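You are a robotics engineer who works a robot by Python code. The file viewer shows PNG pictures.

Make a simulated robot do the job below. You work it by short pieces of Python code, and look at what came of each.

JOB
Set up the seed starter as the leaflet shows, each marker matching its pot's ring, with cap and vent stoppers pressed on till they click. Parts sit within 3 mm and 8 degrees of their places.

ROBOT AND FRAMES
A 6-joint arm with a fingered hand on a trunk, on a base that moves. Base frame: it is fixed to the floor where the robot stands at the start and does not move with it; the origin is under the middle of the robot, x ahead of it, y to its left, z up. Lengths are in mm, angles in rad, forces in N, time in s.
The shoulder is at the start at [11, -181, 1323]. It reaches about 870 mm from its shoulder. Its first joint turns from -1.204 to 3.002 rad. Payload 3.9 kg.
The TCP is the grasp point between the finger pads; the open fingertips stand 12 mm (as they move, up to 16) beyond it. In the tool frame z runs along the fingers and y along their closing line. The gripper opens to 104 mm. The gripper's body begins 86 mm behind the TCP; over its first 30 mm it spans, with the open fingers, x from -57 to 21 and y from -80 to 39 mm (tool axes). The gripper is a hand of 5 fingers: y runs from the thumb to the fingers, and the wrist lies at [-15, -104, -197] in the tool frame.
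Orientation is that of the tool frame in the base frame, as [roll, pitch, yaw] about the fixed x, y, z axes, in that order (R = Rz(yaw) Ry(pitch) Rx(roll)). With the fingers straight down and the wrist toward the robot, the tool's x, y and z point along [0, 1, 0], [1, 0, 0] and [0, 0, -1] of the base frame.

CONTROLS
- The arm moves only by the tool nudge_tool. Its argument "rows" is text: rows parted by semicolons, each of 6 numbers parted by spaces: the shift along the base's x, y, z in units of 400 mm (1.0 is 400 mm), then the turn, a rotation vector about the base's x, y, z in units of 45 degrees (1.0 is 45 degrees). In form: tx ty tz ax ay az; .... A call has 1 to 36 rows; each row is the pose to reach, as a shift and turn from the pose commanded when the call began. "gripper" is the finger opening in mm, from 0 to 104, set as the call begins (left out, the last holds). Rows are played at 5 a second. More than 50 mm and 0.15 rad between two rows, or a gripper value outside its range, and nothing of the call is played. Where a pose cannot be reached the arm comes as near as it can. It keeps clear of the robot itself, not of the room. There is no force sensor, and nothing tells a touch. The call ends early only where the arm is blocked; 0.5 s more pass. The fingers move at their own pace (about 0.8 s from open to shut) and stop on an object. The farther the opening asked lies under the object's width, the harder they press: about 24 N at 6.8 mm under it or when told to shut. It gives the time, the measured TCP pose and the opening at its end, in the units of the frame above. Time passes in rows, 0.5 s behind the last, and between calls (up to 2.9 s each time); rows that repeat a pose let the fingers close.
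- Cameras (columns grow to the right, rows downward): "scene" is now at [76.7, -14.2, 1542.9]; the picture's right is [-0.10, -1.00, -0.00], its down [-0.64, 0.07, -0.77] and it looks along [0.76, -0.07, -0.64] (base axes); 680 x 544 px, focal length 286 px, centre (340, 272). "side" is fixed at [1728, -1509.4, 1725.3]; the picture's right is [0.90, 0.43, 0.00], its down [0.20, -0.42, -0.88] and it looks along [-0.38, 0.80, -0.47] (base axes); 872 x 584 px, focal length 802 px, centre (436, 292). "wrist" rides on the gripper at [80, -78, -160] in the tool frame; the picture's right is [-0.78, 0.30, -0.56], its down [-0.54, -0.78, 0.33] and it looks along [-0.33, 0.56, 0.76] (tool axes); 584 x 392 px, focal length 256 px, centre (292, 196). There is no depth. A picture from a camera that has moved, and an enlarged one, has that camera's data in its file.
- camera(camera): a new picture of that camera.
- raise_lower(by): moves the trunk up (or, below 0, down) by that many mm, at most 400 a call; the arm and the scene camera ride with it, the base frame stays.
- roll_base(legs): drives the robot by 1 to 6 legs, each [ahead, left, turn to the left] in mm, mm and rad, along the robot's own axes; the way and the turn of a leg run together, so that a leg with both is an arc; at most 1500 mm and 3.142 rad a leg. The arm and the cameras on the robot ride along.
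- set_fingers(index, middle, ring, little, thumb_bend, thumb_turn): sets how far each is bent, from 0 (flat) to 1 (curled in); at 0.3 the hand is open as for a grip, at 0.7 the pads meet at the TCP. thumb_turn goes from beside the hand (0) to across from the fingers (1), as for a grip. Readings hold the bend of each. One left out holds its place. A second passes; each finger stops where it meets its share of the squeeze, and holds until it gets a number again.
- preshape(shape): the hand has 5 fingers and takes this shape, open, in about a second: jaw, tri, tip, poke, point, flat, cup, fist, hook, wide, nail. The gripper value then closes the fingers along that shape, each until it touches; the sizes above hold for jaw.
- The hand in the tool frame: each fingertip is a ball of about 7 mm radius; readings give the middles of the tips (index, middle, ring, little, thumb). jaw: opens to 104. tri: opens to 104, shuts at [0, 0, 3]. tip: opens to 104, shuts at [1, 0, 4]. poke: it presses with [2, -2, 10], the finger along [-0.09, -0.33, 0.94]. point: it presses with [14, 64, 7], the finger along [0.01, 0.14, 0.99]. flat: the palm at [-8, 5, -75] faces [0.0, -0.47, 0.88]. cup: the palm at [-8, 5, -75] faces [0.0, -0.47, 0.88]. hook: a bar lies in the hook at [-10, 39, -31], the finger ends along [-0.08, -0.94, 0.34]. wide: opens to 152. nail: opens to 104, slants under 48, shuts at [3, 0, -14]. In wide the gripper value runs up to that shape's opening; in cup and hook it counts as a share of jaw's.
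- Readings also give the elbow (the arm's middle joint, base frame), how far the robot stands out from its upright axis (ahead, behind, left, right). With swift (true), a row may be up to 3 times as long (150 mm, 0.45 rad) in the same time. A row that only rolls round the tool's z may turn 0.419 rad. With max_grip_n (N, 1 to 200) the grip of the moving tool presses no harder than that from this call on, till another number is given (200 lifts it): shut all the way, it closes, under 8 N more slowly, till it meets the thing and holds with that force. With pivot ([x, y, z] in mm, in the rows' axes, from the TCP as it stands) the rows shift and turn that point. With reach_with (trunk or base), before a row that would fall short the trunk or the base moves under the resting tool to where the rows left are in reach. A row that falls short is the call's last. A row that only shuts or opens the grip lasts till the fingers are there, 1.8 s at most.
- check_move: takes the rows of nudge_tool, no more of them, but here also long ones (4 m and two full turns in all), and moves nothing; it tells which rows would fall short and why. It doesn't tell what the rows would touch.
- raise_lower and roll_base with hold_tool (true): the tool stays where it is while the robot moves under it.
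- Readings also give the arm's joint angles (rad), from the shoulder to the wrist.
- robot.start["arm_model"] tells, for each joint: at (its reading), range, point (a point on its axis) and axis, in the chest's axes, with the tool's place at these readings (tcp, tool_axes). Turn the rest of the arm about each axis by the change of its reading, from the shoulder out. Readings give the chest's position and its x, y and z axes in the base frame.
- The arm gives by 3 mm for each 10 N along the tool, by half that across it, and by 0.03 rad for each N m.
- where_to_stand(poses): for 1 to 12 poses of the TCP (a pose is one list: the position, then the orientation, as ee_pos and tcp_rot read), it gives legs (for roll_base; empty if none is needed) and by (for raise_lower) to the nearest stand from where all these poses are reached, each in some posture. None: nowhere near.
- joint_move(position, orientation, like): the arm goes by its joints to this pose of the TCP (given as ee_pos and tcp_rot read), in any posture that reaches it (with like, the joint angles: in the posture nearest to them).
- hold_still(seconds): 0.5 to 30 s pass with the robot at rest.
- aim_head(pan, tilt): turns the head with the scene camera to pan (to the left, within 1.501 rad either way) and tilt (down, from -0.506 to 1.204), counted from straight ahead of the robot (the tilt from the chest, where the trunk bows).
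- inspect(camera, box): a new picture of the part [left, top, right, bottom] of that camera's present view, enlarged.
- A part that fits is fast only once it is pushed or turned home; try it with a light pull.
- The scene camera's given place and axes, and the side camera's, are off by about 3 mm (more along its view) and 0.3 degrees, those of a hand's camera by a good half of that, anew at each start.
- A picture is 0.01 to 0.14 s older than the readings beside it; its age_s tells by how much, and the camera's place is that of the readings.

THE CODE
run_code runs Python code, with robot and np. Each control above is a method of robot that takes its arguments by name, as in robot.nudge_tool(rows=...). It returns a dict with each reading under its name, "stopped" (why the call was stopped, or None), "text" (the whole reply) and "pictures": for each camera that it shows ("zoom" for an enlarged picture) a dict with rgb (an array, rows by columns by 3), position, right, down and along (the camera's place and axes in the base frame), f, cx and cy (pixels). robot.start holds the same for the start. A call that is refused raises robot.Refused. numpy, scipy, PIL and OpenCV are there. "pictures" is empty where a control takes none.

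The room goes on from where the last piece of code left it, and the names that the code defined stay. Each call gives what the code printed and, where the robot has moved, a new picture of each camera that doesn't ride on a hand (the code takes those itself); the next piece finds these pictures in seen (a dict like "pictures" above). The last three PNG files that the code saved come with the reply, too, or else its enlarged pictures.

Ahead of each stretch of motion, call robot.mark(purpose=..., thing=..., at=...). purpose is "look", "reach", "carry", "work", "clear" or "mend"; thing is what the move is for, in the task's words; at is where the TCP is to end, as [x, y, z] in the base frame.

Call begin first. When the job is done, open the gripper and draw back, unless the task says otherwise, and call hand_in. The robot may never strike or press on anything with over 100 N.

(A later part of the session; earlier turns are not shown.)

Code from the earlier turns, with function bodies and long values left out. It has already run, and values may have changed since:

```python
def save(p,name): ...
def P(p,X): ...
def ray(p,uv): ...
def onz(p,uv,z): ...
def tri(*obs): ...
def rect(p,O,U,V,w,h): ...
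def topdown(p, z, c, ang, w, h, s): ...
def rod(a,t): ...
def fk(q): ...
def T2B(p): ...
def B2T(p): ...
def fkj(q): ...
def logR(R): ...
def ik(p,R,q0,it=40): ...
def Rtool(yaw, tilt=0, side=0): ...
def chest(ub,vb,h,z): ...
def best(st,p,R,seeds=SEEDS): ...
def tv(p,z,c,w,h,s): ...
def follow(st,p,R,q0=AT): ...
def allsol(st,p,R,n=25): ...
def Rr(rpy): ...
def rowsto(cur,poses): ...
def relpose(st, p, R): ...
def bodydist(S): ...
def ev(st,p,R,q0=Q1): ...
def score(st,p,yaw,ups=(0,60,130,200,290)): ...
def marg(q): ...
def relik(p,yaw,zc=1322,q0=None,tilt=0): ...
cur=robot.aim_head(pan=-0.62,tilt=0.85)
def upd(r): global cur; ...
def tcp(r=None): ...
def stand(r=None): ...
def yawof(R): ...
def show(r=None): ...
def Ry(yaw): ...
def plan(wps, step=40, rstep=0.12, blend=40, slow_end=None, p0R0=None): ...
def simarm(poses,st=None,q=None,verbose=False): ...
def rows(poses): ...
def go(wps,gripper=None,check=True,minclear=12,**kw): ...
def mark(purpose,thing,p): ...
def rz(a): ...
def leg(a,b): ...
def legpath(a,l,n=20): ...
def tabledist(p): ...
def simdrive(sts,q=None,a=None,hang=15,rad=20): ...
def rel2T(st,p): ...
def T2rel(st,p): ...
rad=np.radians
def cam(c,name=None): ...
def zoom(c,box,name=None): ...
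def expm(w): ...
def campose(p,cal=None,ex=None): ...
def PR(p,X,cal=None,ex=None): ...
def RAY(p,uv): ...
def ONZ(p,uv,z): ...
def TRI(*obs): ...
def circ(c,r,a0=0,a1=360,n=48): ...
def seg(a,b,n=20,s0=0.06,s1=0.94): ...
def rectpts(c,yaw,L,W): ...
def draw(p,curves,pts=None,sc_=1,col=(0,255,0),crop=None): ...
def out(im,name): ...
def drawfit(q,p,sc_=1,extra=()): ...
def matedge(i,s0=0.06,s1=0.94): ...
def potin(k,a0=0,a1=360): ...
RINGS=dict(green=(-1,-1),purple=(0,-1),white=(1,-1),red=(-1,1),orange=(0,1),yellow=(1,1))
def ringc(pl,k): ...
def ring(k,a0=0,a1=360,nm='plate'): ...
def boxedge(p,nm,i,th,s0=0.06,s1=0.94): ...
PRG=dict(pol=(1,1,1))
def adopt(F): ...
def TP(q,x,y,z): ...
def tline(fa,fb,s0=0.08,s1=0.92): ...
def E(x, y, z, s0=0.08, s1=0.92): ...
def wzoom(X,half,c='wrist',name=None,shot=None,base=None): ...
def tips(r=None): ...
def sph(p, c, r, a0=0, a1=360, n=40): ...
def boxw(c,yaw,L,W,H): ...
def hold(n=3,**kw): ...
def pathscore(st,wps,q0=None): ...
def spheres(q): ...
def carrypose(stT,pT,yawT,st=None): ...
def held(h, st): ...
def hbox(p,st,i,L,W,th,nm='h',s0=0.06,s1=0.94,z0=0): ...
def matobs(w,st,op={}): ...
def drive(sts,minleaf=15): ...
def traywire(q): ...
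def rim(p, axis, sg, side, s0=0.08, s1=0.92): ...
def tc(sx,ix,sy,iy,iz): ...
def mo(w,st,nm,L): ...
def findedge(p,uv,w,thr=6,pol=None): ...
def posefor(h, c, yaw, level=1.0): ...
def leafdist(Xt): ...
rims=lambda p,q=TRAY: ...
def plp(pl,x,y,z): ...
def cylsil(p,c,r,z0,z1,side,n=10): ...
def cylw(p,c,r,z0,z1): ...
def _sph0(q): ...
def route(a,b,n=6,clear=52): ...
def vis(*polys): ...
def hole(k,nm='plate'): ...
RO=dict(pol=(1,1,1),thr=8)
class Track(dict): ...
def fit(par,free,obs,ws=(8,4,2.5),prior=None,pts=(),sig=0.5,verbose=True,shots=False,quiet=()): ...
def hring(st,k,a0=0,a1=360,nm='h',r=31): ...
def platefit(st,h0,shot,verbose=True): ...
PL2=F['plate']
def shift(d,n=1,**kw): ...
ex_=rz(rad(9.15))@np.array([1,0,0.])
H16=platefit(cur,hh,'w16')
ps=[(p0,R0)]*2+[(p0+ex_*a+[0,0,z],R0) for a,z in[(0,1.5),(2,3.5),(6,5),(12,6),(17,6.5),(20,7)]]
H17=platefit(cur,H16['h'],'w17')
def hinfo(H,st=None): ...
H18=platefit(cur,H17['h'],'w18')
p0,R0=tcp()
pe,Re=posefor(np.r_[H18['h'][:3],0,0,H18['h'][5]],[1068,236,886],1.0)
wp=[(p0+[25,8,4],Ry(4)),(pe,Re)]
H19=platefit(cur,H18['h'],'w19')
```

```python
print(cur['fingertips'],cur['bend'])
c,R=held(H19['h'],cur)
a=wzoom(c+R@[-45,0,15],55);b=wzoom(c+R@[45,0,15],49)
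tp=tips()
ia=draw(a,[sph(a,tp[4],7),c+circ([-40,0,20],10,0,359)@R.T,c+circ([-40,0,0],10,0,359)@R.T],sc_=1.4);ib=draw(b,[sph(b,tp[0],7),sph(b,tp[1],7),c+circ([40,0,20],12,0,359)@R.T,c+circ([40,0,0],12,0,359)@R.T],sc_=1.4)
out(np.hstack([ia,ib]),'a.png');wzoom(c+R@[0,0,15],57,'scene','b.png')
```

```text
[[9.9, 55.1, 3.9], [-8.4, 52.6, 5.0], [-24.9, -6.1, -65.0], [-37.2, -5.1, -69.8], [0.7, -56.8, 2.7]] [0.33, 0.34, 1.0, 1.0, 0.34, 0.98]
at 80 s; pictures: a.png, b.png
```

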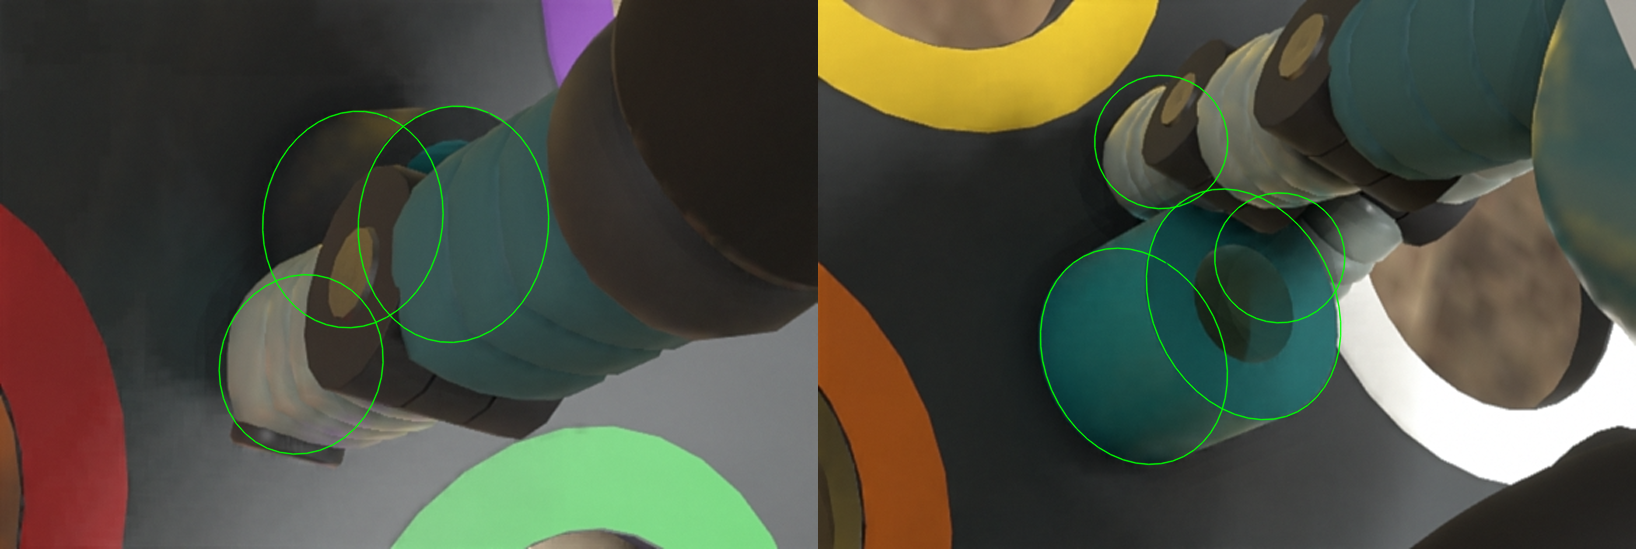

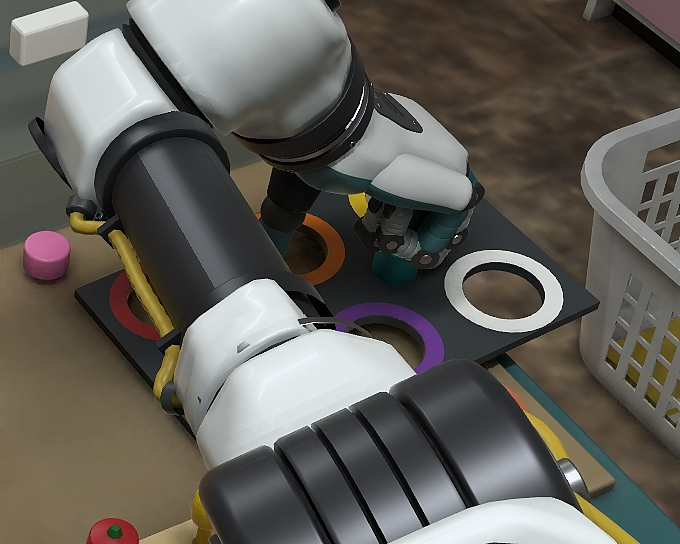

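```python
d19=wzoom(c+R@[-60,-40,0],73,'side');s19=wzoom(c,60,'scene')
def hwire(c,R,L,W,H):
    t=[c+R@np.array([a*L/2,b*W/2,0]) for a,b in[(-1,-1),(1,-1),(1,1),(-1,1),(-1,-1)]];t=np.array(t);g=t.copy();g[:,2]=868.2
    return [t,t-R[:,2]*H],g
wr,g=hwire(c,R,237.6,147.6,6);print(wr[1])
im=draw(d19,wr,sc_=1.6);out(im,'a.png');out(draw(s19,wr,sc_=1.8),'b.png');wzoom(wr[1][0],25,'side','c.png')
```

```text
[[ 952.87  154.12  870.97]
 [1189.94  164.9   882.59]
 [1183.16  312.33  884.21]
 [ 946.09  301.55  872.59]
 [ 952.87  154.12  870.97]]
at 80 s; pictures: a.png, b.png, c.png
```

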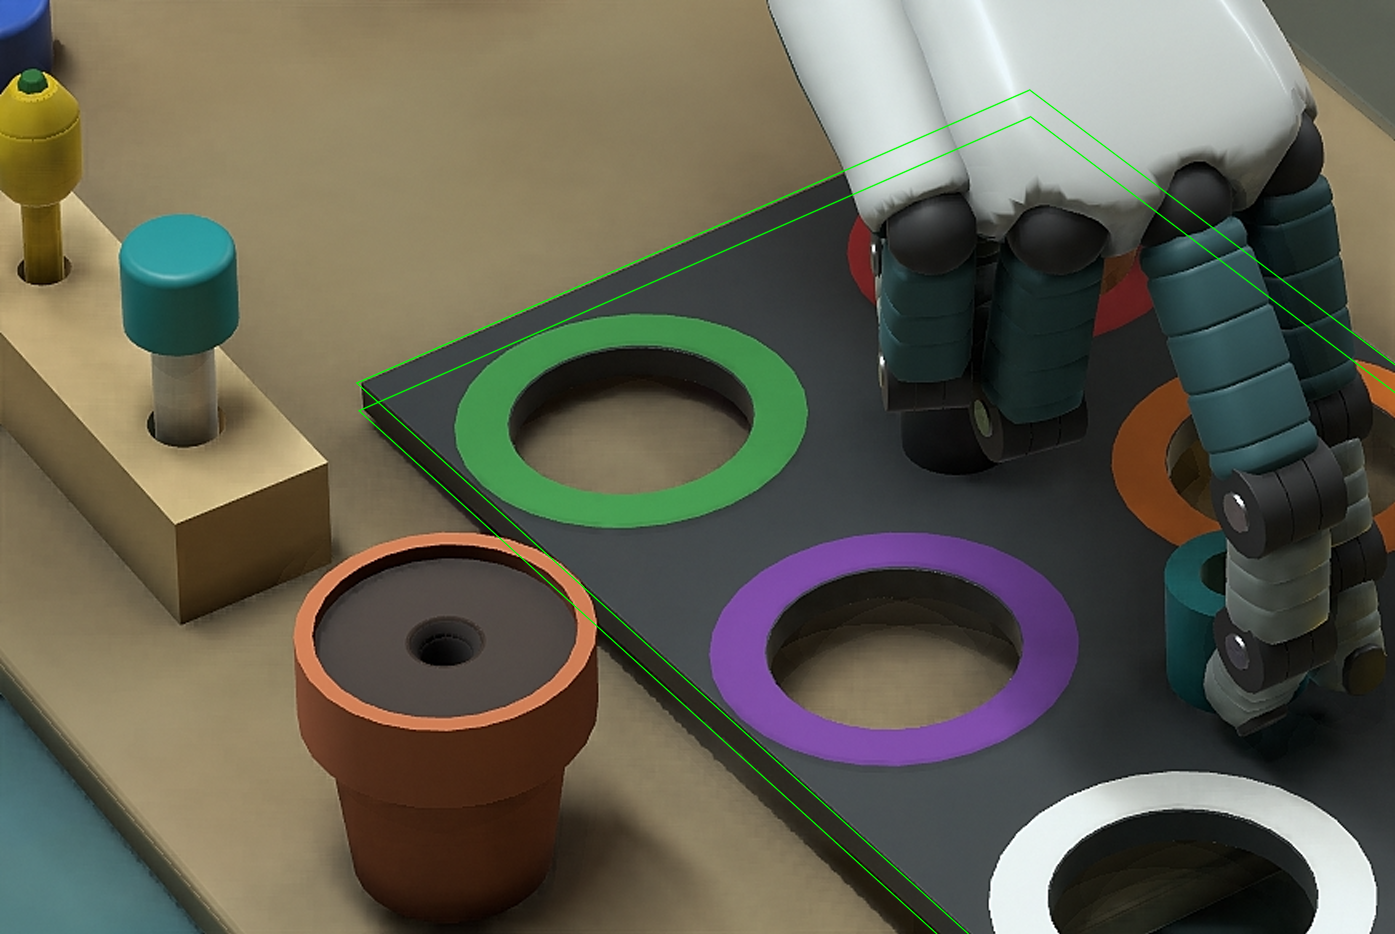

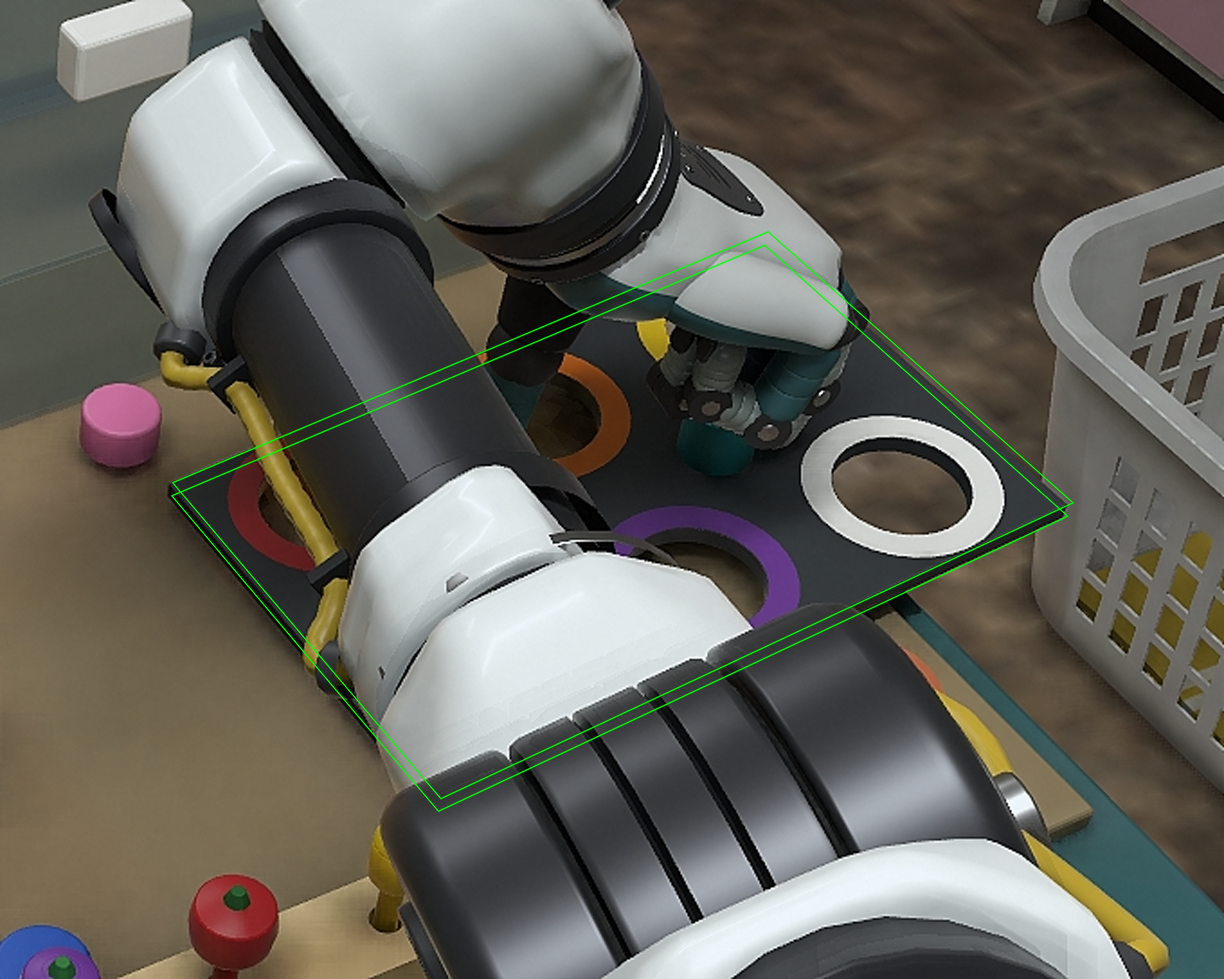

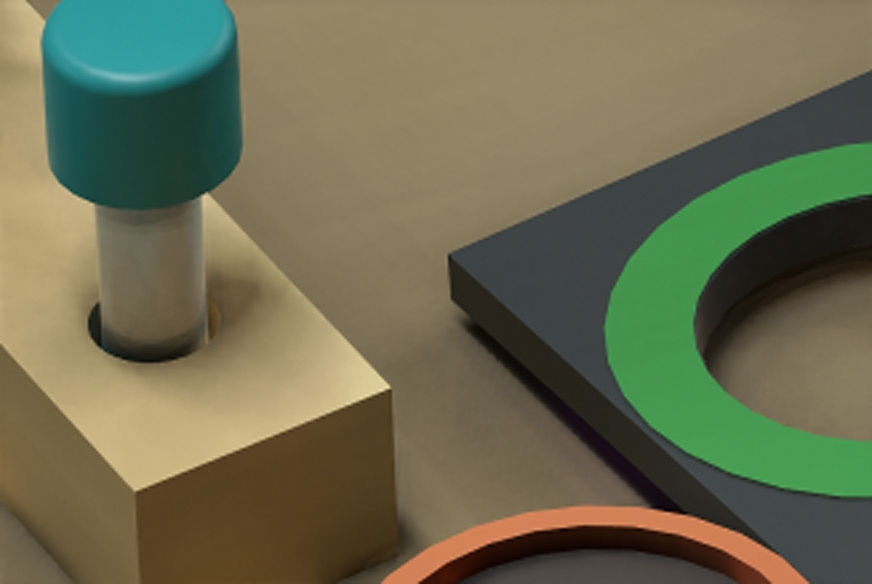

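```python
p0,R0=tcp()
go([(p0+[-18,0,-3],R0),(p0+[-20,0,-9.5],R0)],step=8,slow_end=3,blend=3)
hold(1,gripper=104)
H20=platefit(cur,H19['h']+[0,0,0,-2,1,0],'w20');hinfo(H20)
```

```text
t 81.8 tcp [1048.1  237.4  894.7] yaw -1.46 zaxis [0.0016, 0.002, -1.0] grip 95.1 stand (523.1 -339.3 100.29 1321) q [0.682, 0.506, 0.0, 0.712, -0.264, -1.381, 1.501]
t 83.0 tcp [1047.9  237.2  893.8] yaw -1.46 zaxis [0.0057, 0.0029, -1.0] grip 102.7 stand (523.1 -339.3 100.29 1321) q [0.684, 0.503, 0.0, 0.705, -0.271, -1.375, 1.503]
   tips [[9.0, 55.7, 4.0], [-8.4, 56.8, 4.5], [-0.2, -60.2, 1.1]] [0.32, 0.32, 1.0, 1.0, 0.3, 0.97]
h [-2.94 -2.68 19.43 -0.39  0.1  94.21] +- [0.02, 0.02, 0.05, 0.05, 0.08, 0.02]
res [(23, 0.24), (28, 0.06), (29, 0.15), (32, 0.33)]
  centre [1045.3   234.34  874.34] yaw 2.75 normal [-0.0, 0.0, 1.0] black [ -5.83 -42.51   7.22] teal [ 0.04 37.27  7.65]
at 83 s; pictures: scene, side, 217_zoom.png, 218_zoom.png, 219_zoom.png
```

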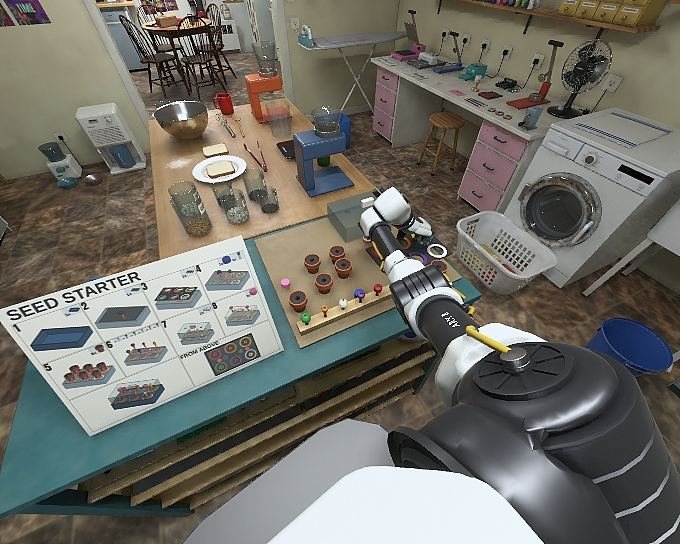

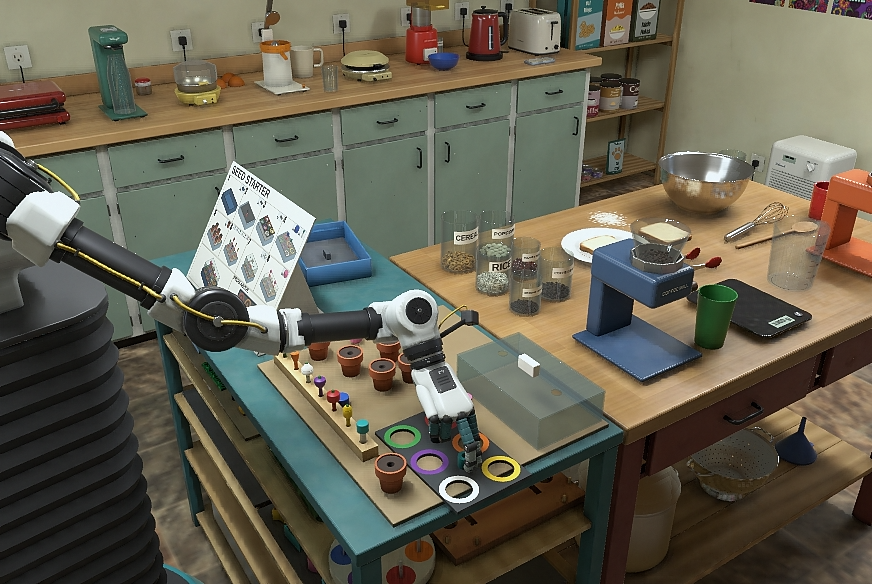

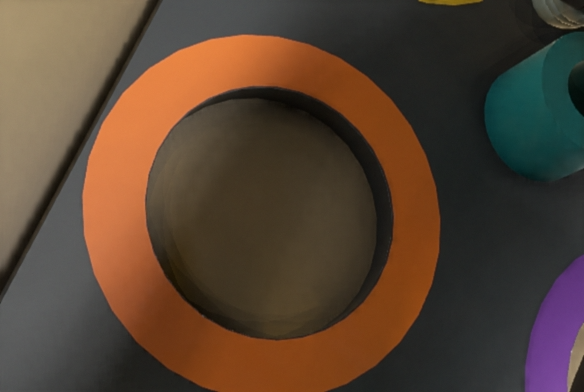

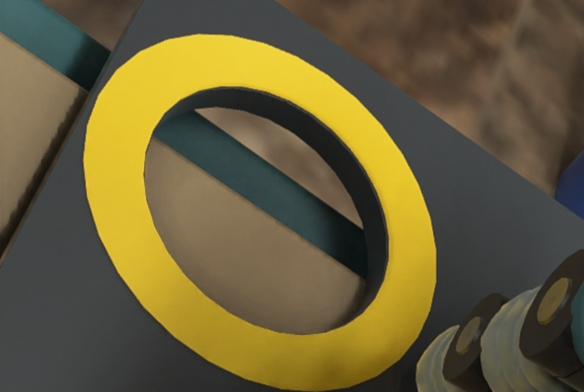

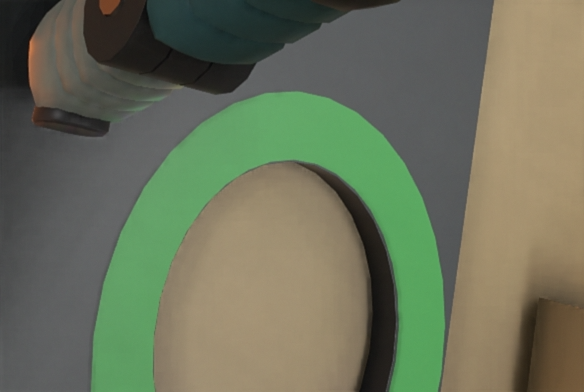

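```python
c,R=held(H20['h'],cur);pe,Re=posefor(np.array([1.2,-0.3,15.0,0,0,88.0]),c,2.75)
go([(pe,Re)],step=6,slow_end=3,blend=2)
H21=platefit(cur,[1.2,0,15,0,0,88],'w21',False);hinfo(H21)
hold(1,gripper=93,max_grip_n=200)
H21=platefit(cur,H21['h'],'w21',False);hinfo(H21)
p0,R0=tcp();go([(p0+[0,0,16],R0)],step=8,slow_end=3,blend=2);print(np.array(cur['fingertips'])[[0,1,4]].tolist())
H22=platefit(cur,H21['h'],'w22');hinfo(H22)
wzoom(tcp()[0],100,'side','c.png')
```

```text
t 84.1 tcp [1045.8  233.8  888.8] yaw 5.01 zaxis [-0.0037, 0.0007, -1.0] grip 96.6 stand (523.1 -339.3 100.29 1321) q [0.593, 0.524, 0.0, 0.834, -0.208, -1.363, 1.414]
  centre [1046.57  233.33  875.14] yaw 2.95 normal [-0.002, 0.067, 0.998] black [  1.68 -39.16   1.76] teal [-1.2  40.79  1.61]
t 85.5 tcp [1045.9  233.8  889.1] yaw 5.01 zaxis [-0.0037, 0.0007, -1.0] grip 94.3 stand (523.1 -339.3 100.29 1322) q [0.593, 0.524, 0.0, 0.834, -0.208, -1.363, 1.414]
   tips [[9.0, 52.5, 4.1], [-9.6, 58.1, 4.0], [0.4, -53.1, 3.7]] [0.35, 0.31, 0.99, 1.0, 0.36, 0.98]
  centre [1050.08  229.18  872.65] yaw 3.85 normal [-0.001, -0.0, 1.0] black [ -4.15 -36.23   4.62] teal [-5.78 43.75  4.24]
t 86.7 tcp [1045.8  233.2  904.6] yaw 5.01 zaxis [-0.0037, 0.0007, -1.0] grip 95.1 stand (523.1 -339.3 100.29 1322) q [0.586, 0.536, 0.0, 0.892, -0.194, -1.412, 1.4]
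[[7.5, 52.2, 5.3], [-9.8, 57.3, 4.5], [0.8, -54.2, 3.3]]
h [-2.86  2.9  17.58  1.49  1.93 88.73] +- [0.02, 0.02, 0.05, 0.04, 0.07, 0.02]
res [(26, 0.28), (32, 0.08), (30, 0.21), (29, 0.31)]
  centre [1048.84  230.66  887.  ] yaw 3.77 normal [0.011, -0.038, 0.999] black [ -2.45 -37.04   5.38] teal [-4.19 42.94  5.8 ]
at 87 s; pictures: scene, side, c.png
```

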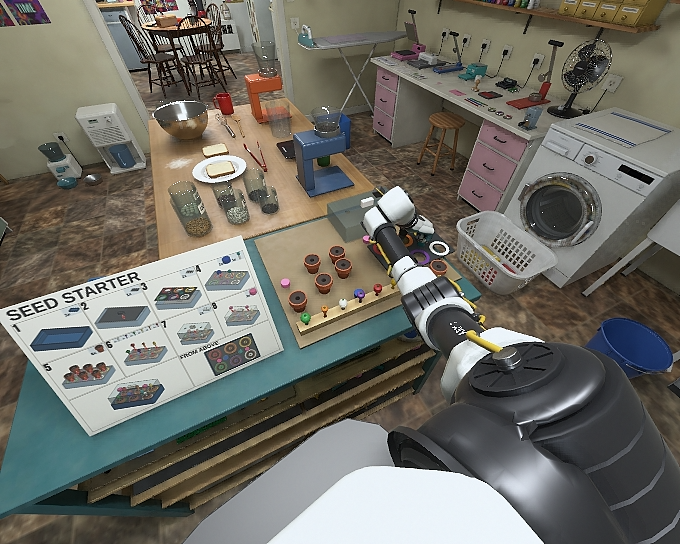

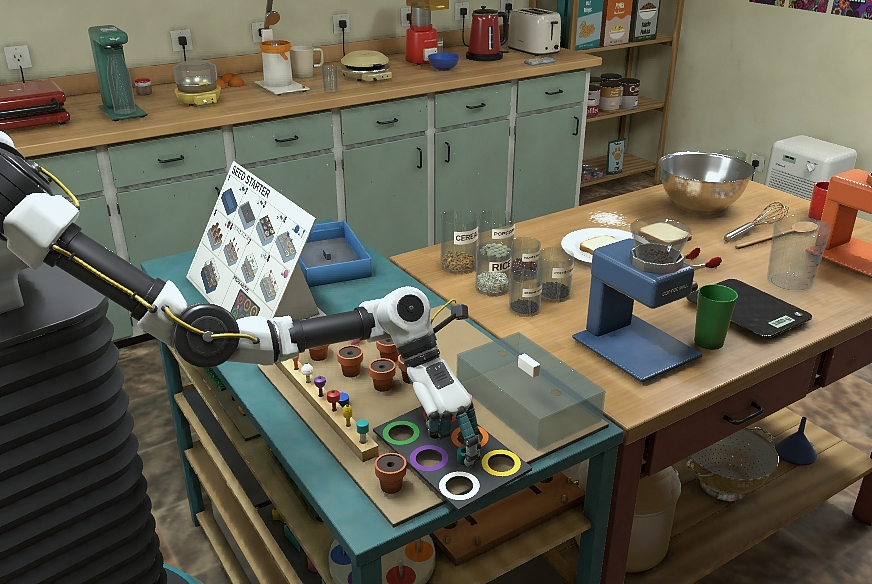

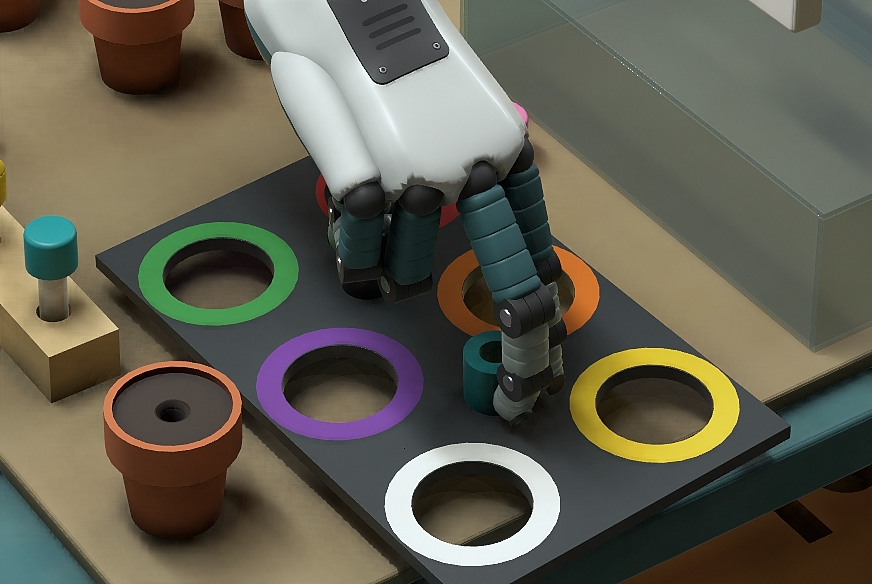

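```python
def platefit(st,h0,shot,verbose=True):
    b=zoom('wrist',[80,110,440,352]);b['shot']=shot;b0=cam('wrist')
    o=[(b0,hring(st,k),RO) for k in('red','orange','yellow')]
    h0=fit(dict(h=h0),['h'],o,ws=(10,6,3),verbose=False)['h']
    c,R=held(h0,st);o=[]
    for k,half in(('red',90),('orange',70),('yellow',55)):
        z=wzoom(c+R@np.array([RINGS[k][0]*80,42,0]),half,shot=shot,base=b0);o.append((z,hring(st,k),RO))
    z=wzoom(c+R@np.array([-80,-42,0]),60,shot=shot,base=b0);o.append((z,hring(st,'green',-40,60),RO))
    return fit(dict(h=h0),['h'],o,ws=(8,4,3),verbose=verbose)
H22=platefit(cur,H22['h'],'w22');hinfo(H22)
st=stand();upd(robot.roll_base(legs=[leg(st,(st[0]-75,st[1]-3,st[2]))]));show();print(np.array(cur['fingertips'])[[0,1,4]].tolist())
H23=platefit(cur,H22['h'],'w23');hinfo(H23)
wzoom(tcp()[0],100,'side','c.png')
```

```text
h [-2.85  2.89 17.57  1.5   1.94 88.73] +- [0.02, 0.02, 0.05, 0.05, 0.07, 0.02]
res [(27, 0.27), (32, 0.08), (30, 0.22), (29, 0.32)]
  centre [1048.84  230.66  887.02] yaw 3.77 normal [0.012, -0.038, 0.999] black [ -2.44 -37.04   5.36] teal [-4.19 42.94  5.79]
t 88.4 tcp [969.7 230.2 904.2] yaw 5.01 zaxis [-0.0017, 0.0009, -1.0] grip 90.5 stand (451.7 -340.8 100.23 1322) q [0.59, 0.536, 0.0, 0.887, -0.195, -1.41, 1.398]
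[[8.6, 52.1, 3.4], [-8.9, 53.1, 3.7], [0.1, -50.6, 3.7]]
h [-9.22  7.31 44.57  5.35 -4.45 93.32] +- [0.03, 0.06, 0.15, 0.15, 0.17, 0.04]
res [(6, 0.66), (15, 0.24), (15, 1.21), (2, 2.63)]
  centre [977.69 221.73 859.61] yaw 8.41 normal [-0.104, -0.023, 0.994] black [-11.73 -33.67  36.96] teal [-7.01 45.72 28.32]
at 88 s; pictures: scene, side, c.png
```

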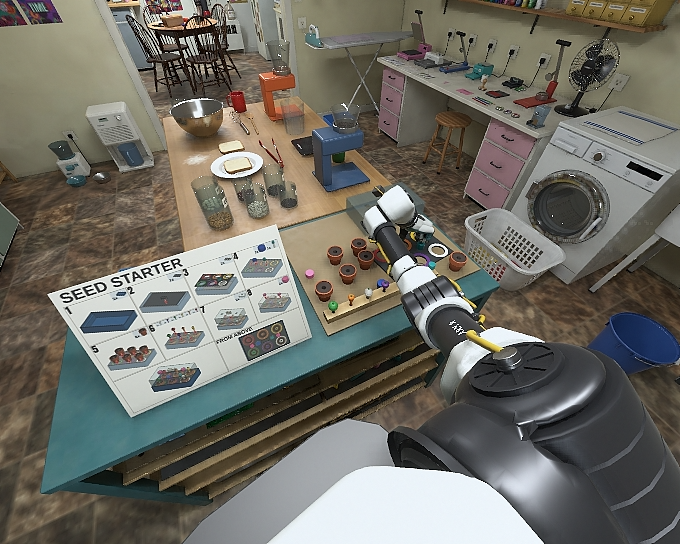

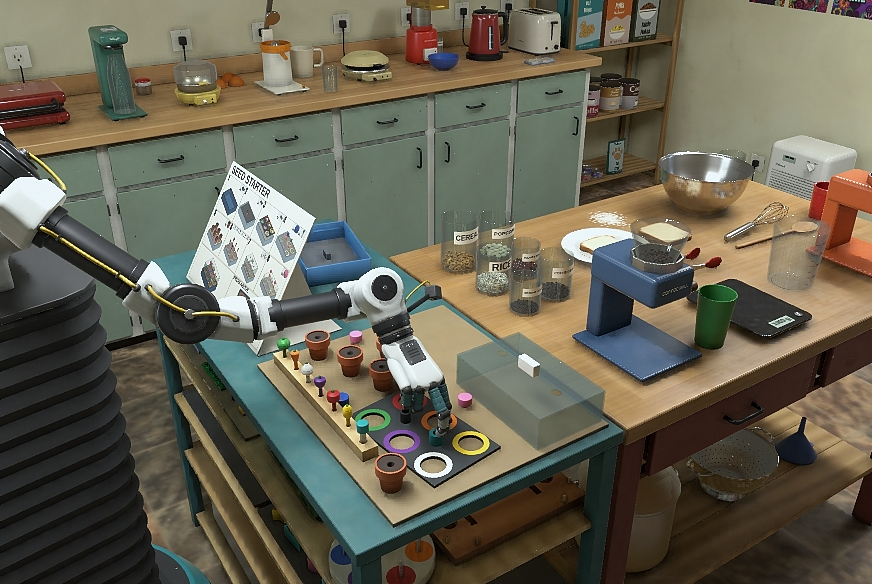

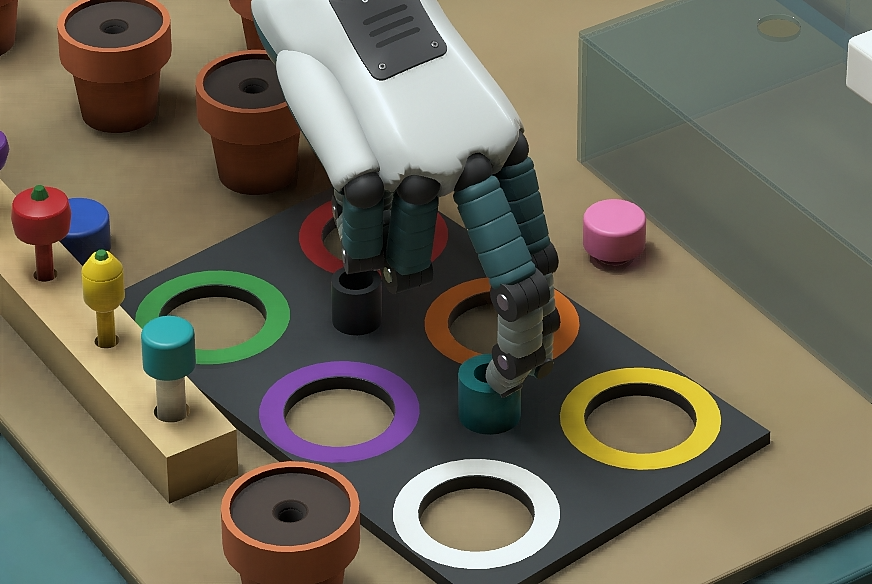

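```python
def plate_on_table(guess=None):
    d=zoom('side',[335,365,530,500]);rgb=np.array(d['rgb'],float)
    m=(rgb.min(2)>215);ys,xs=np.nonzero(m);wc=ONZ(d,(xs.mean(),ys.mean()),873.8)
    m=(rgb[...,0]>170)&(rgb[...,1]>150)&(rgb[...,2]<90)&(np.arange(rgb.shape[1])[None]>350);ys,xs=np.nonzero(m);yc=ONZ(d,(xs.mean(),ys.mean()),873.8)
    a=np.arctan2(*(yc-wc)[1::-1])-np.pi/2;c=(yc+wc)/2-rz(a)@np.array([80,0,0])
    b0=cam('wrist');b0['shot']='tmp'
    F=fit(dict(plate=[c[0],c[1],873.9,np.degrees(a),80,42,31]),[('plate',[0,1,3])],[(d,ring(k),PRG) for k in('green','purple','white','yellow')],ws=(9,4),verbose=False)
    F=fit(F,[('plate',[0,1,2,3])],F['_obs']+[(b0,ring(k),RO) for k in('red','orange','yellow')],ws=(3,2),shots=True,quiet=('ex',));return F['plate']
PL3=plate_on_table();print(rectpts(PL3[:3],PL3[3],237.6,147.6));print(plp(PL3,-40,0,0))
```

```text
plate [963.52 313.24 872.25 -50.91  80.    42.    31.  ] +- [0.34, 0.23, 0.31, 0.07]
res [(2, 1.3), (9, 0.97), (3, 0.04), (6, 1.74), (0, None), (0, None), (32, 0.37)]
[array([831.32, 358.91, 872.25]), array([981.15, 174.5 , 872.25]), array([1095.71,  267.58,  872.25]), array([945.88, 451.98, 872.25])]
[938.29 344.29 872.25]
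at 88 s; pictures: 258_zoom.png
```

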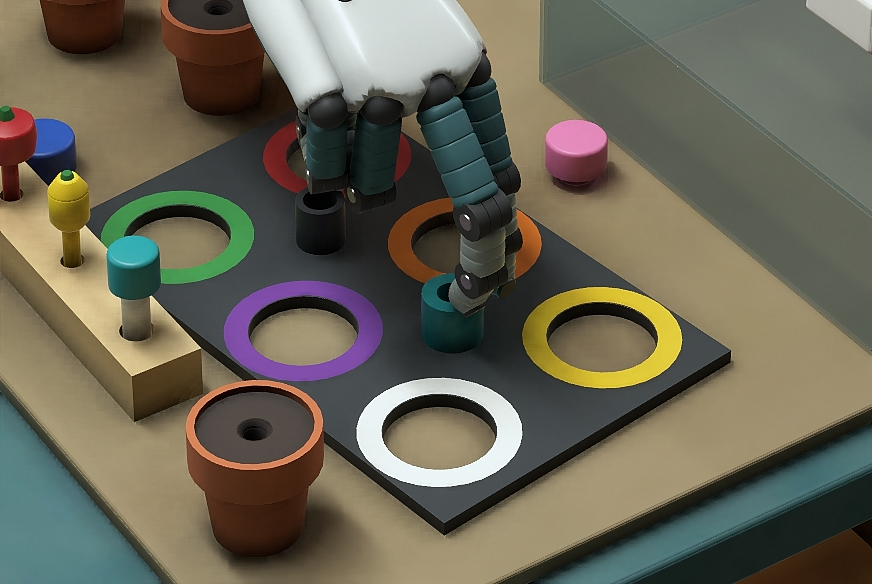

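```python
def plate_from(d,wuv,yuv,ks=('green','purple','white','yellow')):
    wc=ONZ(d,wuv,873.8);yc=ONZ(d,yuv,873.8);a=np.arctan2(*(yc-wc)[1::-1])-np.pi/2;c=(yc+wc)/2-rz(a)@np.array([80,0,0])
    b0=cam('wrist');b0['shot']='tmp'
    F=fit(dict(plate=[c[0],c[1],873.9,np.degrees(a),80,42,31]),[('plate',[0,1,3])],[(d,ring(k),PRG) for k in ks],ws=(12,6,3),verbose=False)
    F=fit(F,[('plate',[0,1,2,3])],F['_obs']+[(b0,ring(k),RO) for k in('red','orange','yellow')],ws=(3,2),shots=True,quiet=('ex',));return F['plate']
d24=zoom('side',[335,365,530,500]);PL3=plate_from(d24,(439,431),(602,337));print(rectpts(PL3[:3],PL3[3],237.6,147.6));print(plp(PL3,-40,0,0))
out(draw(d24,boxw(PL3[:3],PL3[3],237.6,147.6,6)),'a.png')
```

```text
plate [971.03 221.06 874.06   8.95  80.    42.    31.  ] +- [0.27, 0.17, 0.25, 0.04]
res [(26, 0.13), (32, 0.15), (32, 0.08), (32, 0.1), (19, 0.38), (32, 0.12), (32, 0.13)]
[array([865.15, 129.68, 874.06]), array([1099.86,  166.63,  874.06]), array([1076.91,  312.43,  874.06]), array([842.2 , 275.49, 874.06])]
[931.52 214.84 874.06]
at 88 s; pictures: a.png
```

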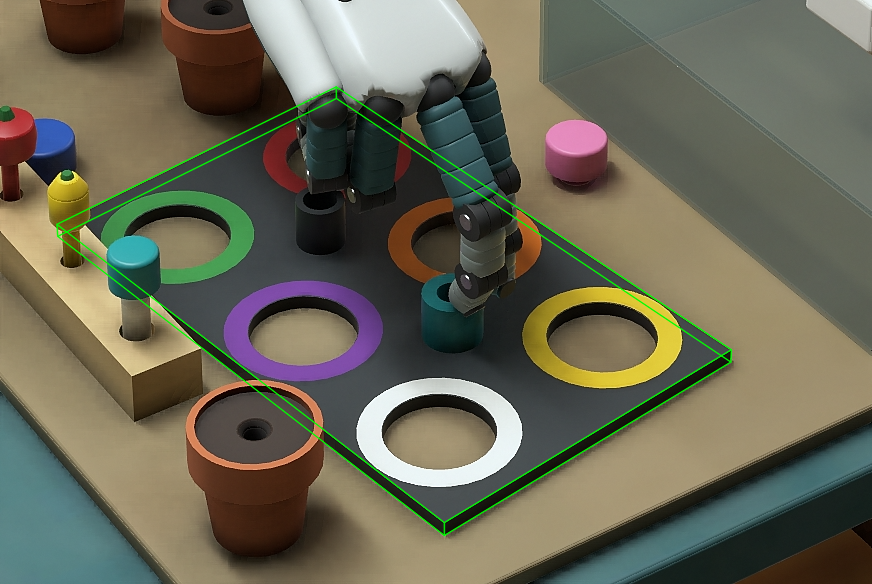

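```python
bn=plp(PL3,-40,0,0);p0,R0=tcp()
go([(p0+[0,0,14],R0),(np.array([bn[0]+8,bn[1],920]),Ry(9)),(np.array([bn[0],bn[1],918]),Ry(9))],step=16,blend=8)
go([(np.array([bn[0],bn[1],918]),Ry(9))]*1,gripper=38)
go([(np.array([bn[0]+0.5,bn[1],889.3]),Ry(9))],step=12,slow_end=4)
print(np.array(cur['fingertips'])[[0,1,4]].tolist())
hold(1,gripper=0,max_grip_n=200)
def plate_inhand(h0,shot):
    b0=cam('wrist');b0['shot']=shot;st=dict(cur)
    o=[(b0,hring(st,k),RO) for k in('red','orange','yellow')]
    h0=fit(dict(h=h0),['h'],o,ws=(10,6,3),verbose=False)['h'];c,R=held(h0,st);o=[]
    for k,half in(('red',90),('orange',70),('yellow',55)):
        z=wzoom(c+R@np.array([RINGS[k][0]*80,42,0]),half,shot=shot,base=b0);o.append((z,hring(st,k),RO))
    H=fit(dict(h=h0),['h'],o,ws=(8,4,3),verbose=False);print('  res',H['_res']);hinfo(H);return H
p0,R0=tcp();H25=plate_inhand(np.r_[R0.T@(PL3[:3]-p0),0,0,90],'w25')
go([(p0+[0,0,13],R0)],step=6,slow_end=3,blend=2);print(np.array(cur['fingertips'])[[0,1,4]].tolist())
H26=plate_inhand(H25['h'],'w26')
wzoom(tcp()[0],73,'side','c.png');wzoom(tcp()[0],90,name='a.png')
```

```text
t 90.2 tcp [933.8 214.6 918. ] yaw 9.03 zaxis [-0.004, 0.0024, -1.0] grip 92.9 stand (452.0 -340.8 100.23 1322) q [0.45, 0.525, 0.0, 1.182, -0.164, -1.552, 1.375]
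t 90.9 tcp [930.8 214.8 919.5] yaw 9.14 zaxis [0.0032, -0.0035, -1.0] grip 61.5 stand (452.0 -340.8 100.23 1322) q [0.452, 0.517, 0.0, 1.18, -0.178, -1.555, 1.374]
t 93.0 tcp [932.3 214.8 887.5] yaw 9.14 zaxis [0.003, -0.0026, -1.0] grip 36.8 stand (452.0 -340.8 100.23 1322) q [0.452, 0.492, 0.0, 1.091, -0.202, -1.468, 1.401]
[[7.7, 25.4, 3.1], [-9.2, 25.8, 4.2], [0.2, -26.9, 3.7]]
t 94.7 tcp [932.7 215.  887.2] yaw 9.14 zaxis [0.003, -0.0026, -1.0] grip 10.5 stand (452.0 -340.8 100.23 1322) q [0.452, 0.492, 0.0, 1.087, -0.204, -1.466, 1.401]
   tips [[8.3, 13.5, 3.2], [-8.9, 11.1, 3.9], [-1.0, -12.1, 2.7]] [0.64, 0.67, 0.98, 1.0, 0.66, 1.0]
  res [(31, 0.13), (32, 0.1), (32, 0.19)]
  centre [973.75 222.8  874.37] yaw 8.29 normal [-0.002, 0.001, 1.0] black [1.8  1.78 0.89] teal [ 0.6  81.77  0.98]
t 96.0 tcp [931.8 216.4 900.5] yaw 8.91 zaxis [0.0032, -0.0036, -1.0] grip 9.1 stand (452.0 -340.8 100.23 1322) q [0.457, 0.501, 0.0, 1.121, -0.194, -1.501, 1.388]
[[9.9, 14.7, 5.4], [-10.3, 8.6, 1.9], [-1.1, -9.4, 1.5]]
  res [(32, 0.11), (32, 0.12), (32, 0.2)]
  centre [974.45 226.6  885.41] yaw 10.34 normal [0.078, 0.017, 0.997] black [ 2.57  4.78 -0.05] teal [ 4.59 84.49  6.51]
at 96 s; pictures: scene, side, c.png, a.png
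```

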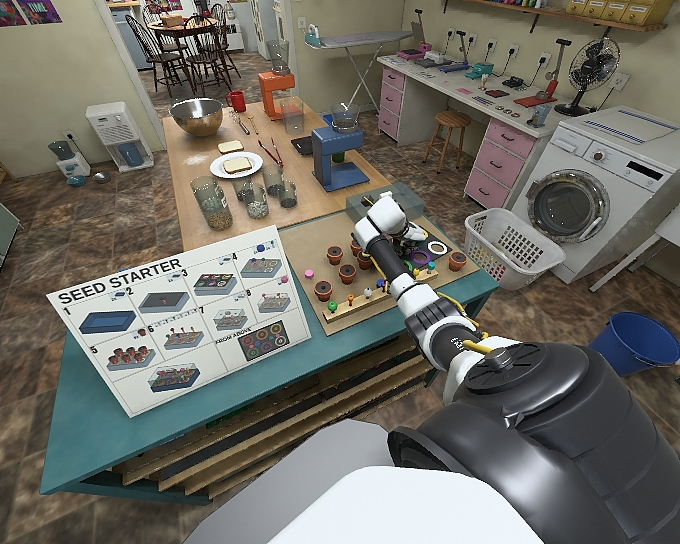

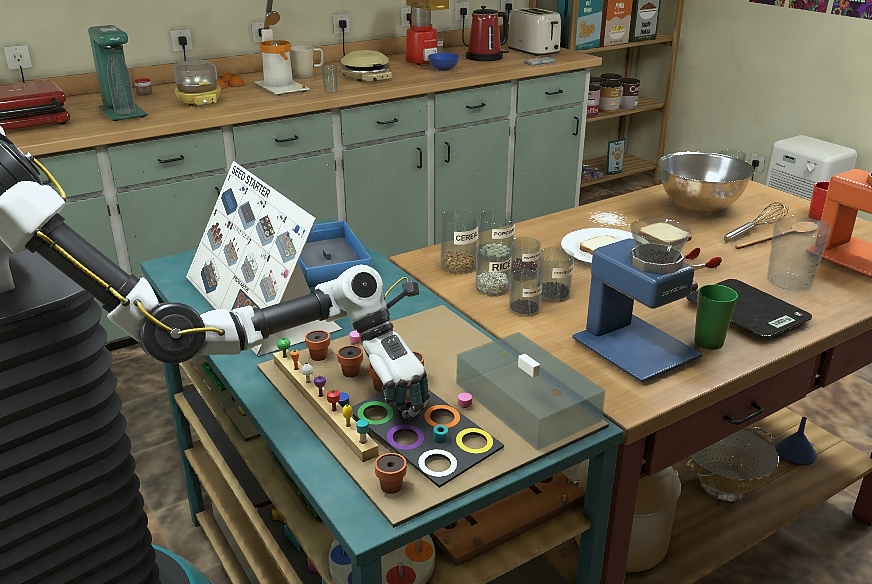

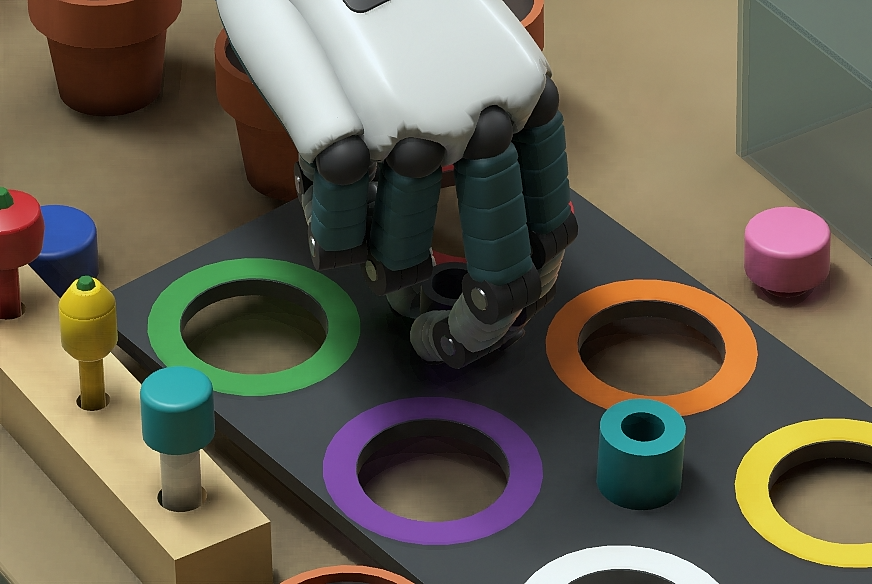

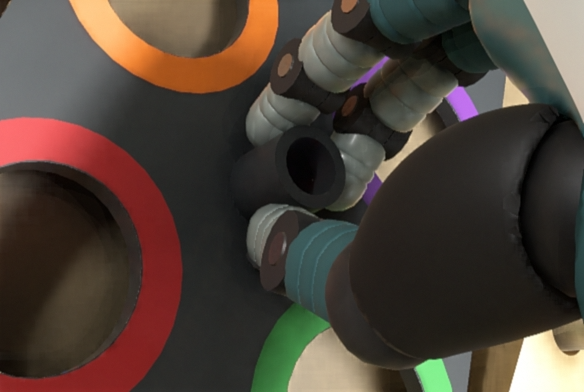

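```python
def tilted(Ew,psi,th):
    R=rz(rad(psi))@rod(np.array([0,1.,0]),rad(th));c=np.array([Ew[0],Ew[1],868.3])-R@np.array([118.8,0,-6]);return c,R
def tcp_for(h,c,R):
    F=R@expm(np.radians(h[3:6])).T;Rt=F@np.diag([-1.,1,-1]);return c-Rt@h[:3],Rt
c,R=held(H26['h'],cur);print([ (c+R@np.array([118.8,s*73.8,-6])).round(1) for s in(-1,1)])
hq=H26['h']
wp=[tcp_for(hq,*tilted(*a)) for a in [((1091,248),9,11),((1088,247),6,13.8),((1056,235),-5.8,13.8)]]
print([w[0] for w in wp],simarm(plan(wp,step=12,blend=6)))
go(wp,step=12,rstep=0.06,blend=6,slow_end=6,max_grip_n=10);print(np.array(cur['fingertips'])[[0,1,4]].tolist())
H27=plate_inhand(hq,'w27')
wzoom(tcp()[0],85,'side','c.png');cam('wrist','a.png')
```

```text
[array([1103.8,  175.2,  870.2]), array([1077.2,  320.4,  869.8])]
[array([936.05, 220.98, 916.75]), array([934.39, 228.39, 924.38]), array([901.83, 248.2 , 924.38])] (array([146.09,  89.45,   0.42]), array([ 0.78,  0.43,  0.  ,  0.76, -0.18, -1.59,  1.56]))
t 98.5 tcp [901.9 249.1 925.9] yaw -7.02 zaxis [-0.1587, 0.0195, -0.9871] grip 8.6 stand (452.0 -340.8 100.23 1322) q [0.728, 0.452, 0.0, 0.86, -0.154, -1.63, 1.557]
[[9.9, 14.7, 5.4], [-9.3, 10.0, 3.4], [0.1, -10.7, 3.3]]
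  res [(32, 0.13), (32, 0.12), (32, 0.2)]
  centre [941.14 248.18 900.72] yaw -5.67 normal [0.229, -0.023, 0.973] black [2.98 3.53 3.79] teal [ 4.81 83.3   9.51]
at 99 s; pictures: scene, side, c.png, a.png
```

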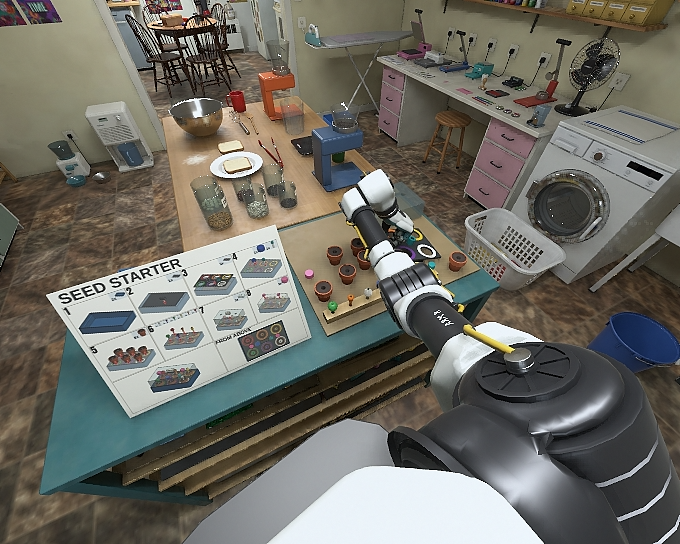

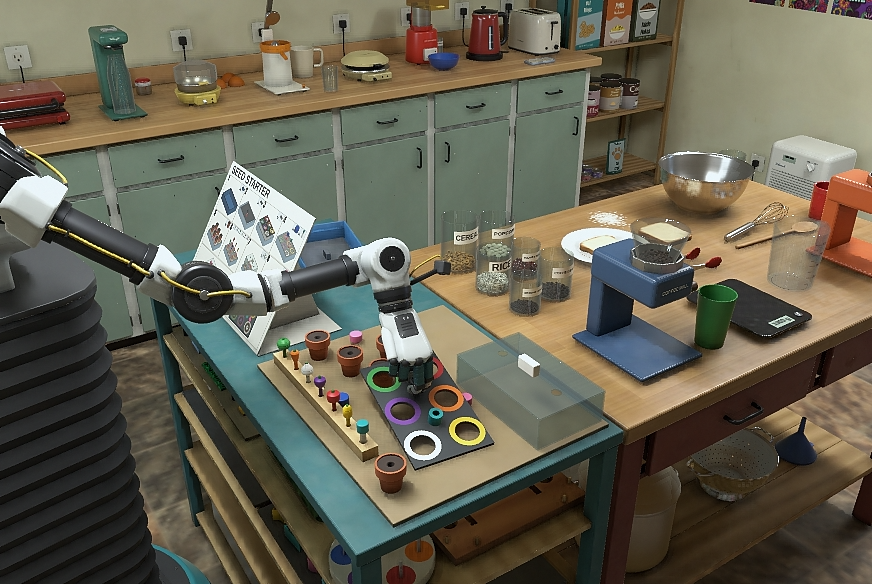

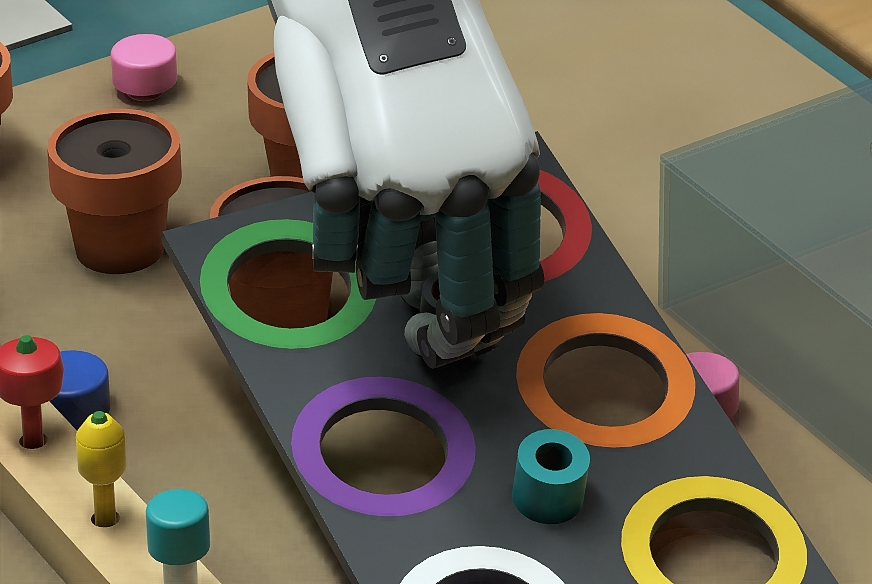

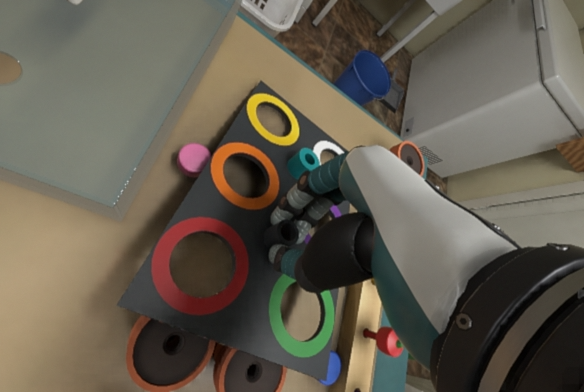

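```python
p0,R0=tcp()
go([(p0+[-1,0,-4.3],R0)],step=4,slow_end=2,blend=1)
hold(1,gripper=36)
p0,R0=tcp();go([(p0-R0[:,2]*38,R0)],step=18)
d28=wzoom((940,248,900),100,'side','c.png');w28=cam('wrist','a.png');w28['shot']='w28'
def wring(k,a0=0,a1=360,nm='P',r=31):
    def f(q):
        v=q[nm];R=rz(rad(v[3]))@rod(np.array([0,1.,0]),rad(v[4]))@rod(np.array([1.,0,0]),rad(v[5]));i,j=RINGS[k];return v[:3]+circ([i*80,j*42,0],r,a0,a1,32)@R.T
    return f
F=fit(dict(P=[941,248,898.5,-5.7,11.9,0]),['P'],[(w28,wring(k),RO) for k in('red','orange','yellow')]+[(d28,wring(k),PRG) for k in('purple','white','yellow','orange')],ws=(10,5,3),shots=True,quiet=('ex',));P28=F['P']
```

```text
t 99.3 tcp [901.1 247.8 922. ] yaw -7.05 zaxis [-0.1593, 0.0228, -0.987] grip 8.9 stand (452.0 -340.8 100.23 1322) q [0.726, 0.449, 0.0, 0.853, -0.157, -1.62, 1.56]
t 100.9 tcp [901.2 247.7 921.9] yaw -6.99 zaxis [-0.1613, 0.0228, -0.9866] grip 35.8 stand (452.0 -340.8 100.23 1322) q [0.726, 0.449, 0.0, 0.852, -0.155, -1.618, 1.562]
   tips [[8.8, 24.8, 4.3], [-8.7, 24.4, 3.6], [0.2, -25.9, 3.1]] [0.56, 0.56, 0.96, 0.96, 0.56, 1.0]
t 102.2 tcp [906.5 246.5 957. ] yaw -6.99 zaxis [-0.1613, 0.0228, -0.9866] grip 35.8 stand (452.0 -340.8 100.23 1322) q [0.733, 0.48, 0.0, 0.946, -0.138, -1.716, 1.525]
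P [940.43 247.95 897.57  -6.31  11.69   0.02] +- [0.31, 0.2, 0.27, 0.05, 0.07, 0.07]
res [(32, 0.12), (32, 0.15), (32, 0.23), (32, 0.08), (32, 0.06), (32, 0.07), (30, 0.04)]
at 102 s; pictures: scene, side, c.png, a.png
```

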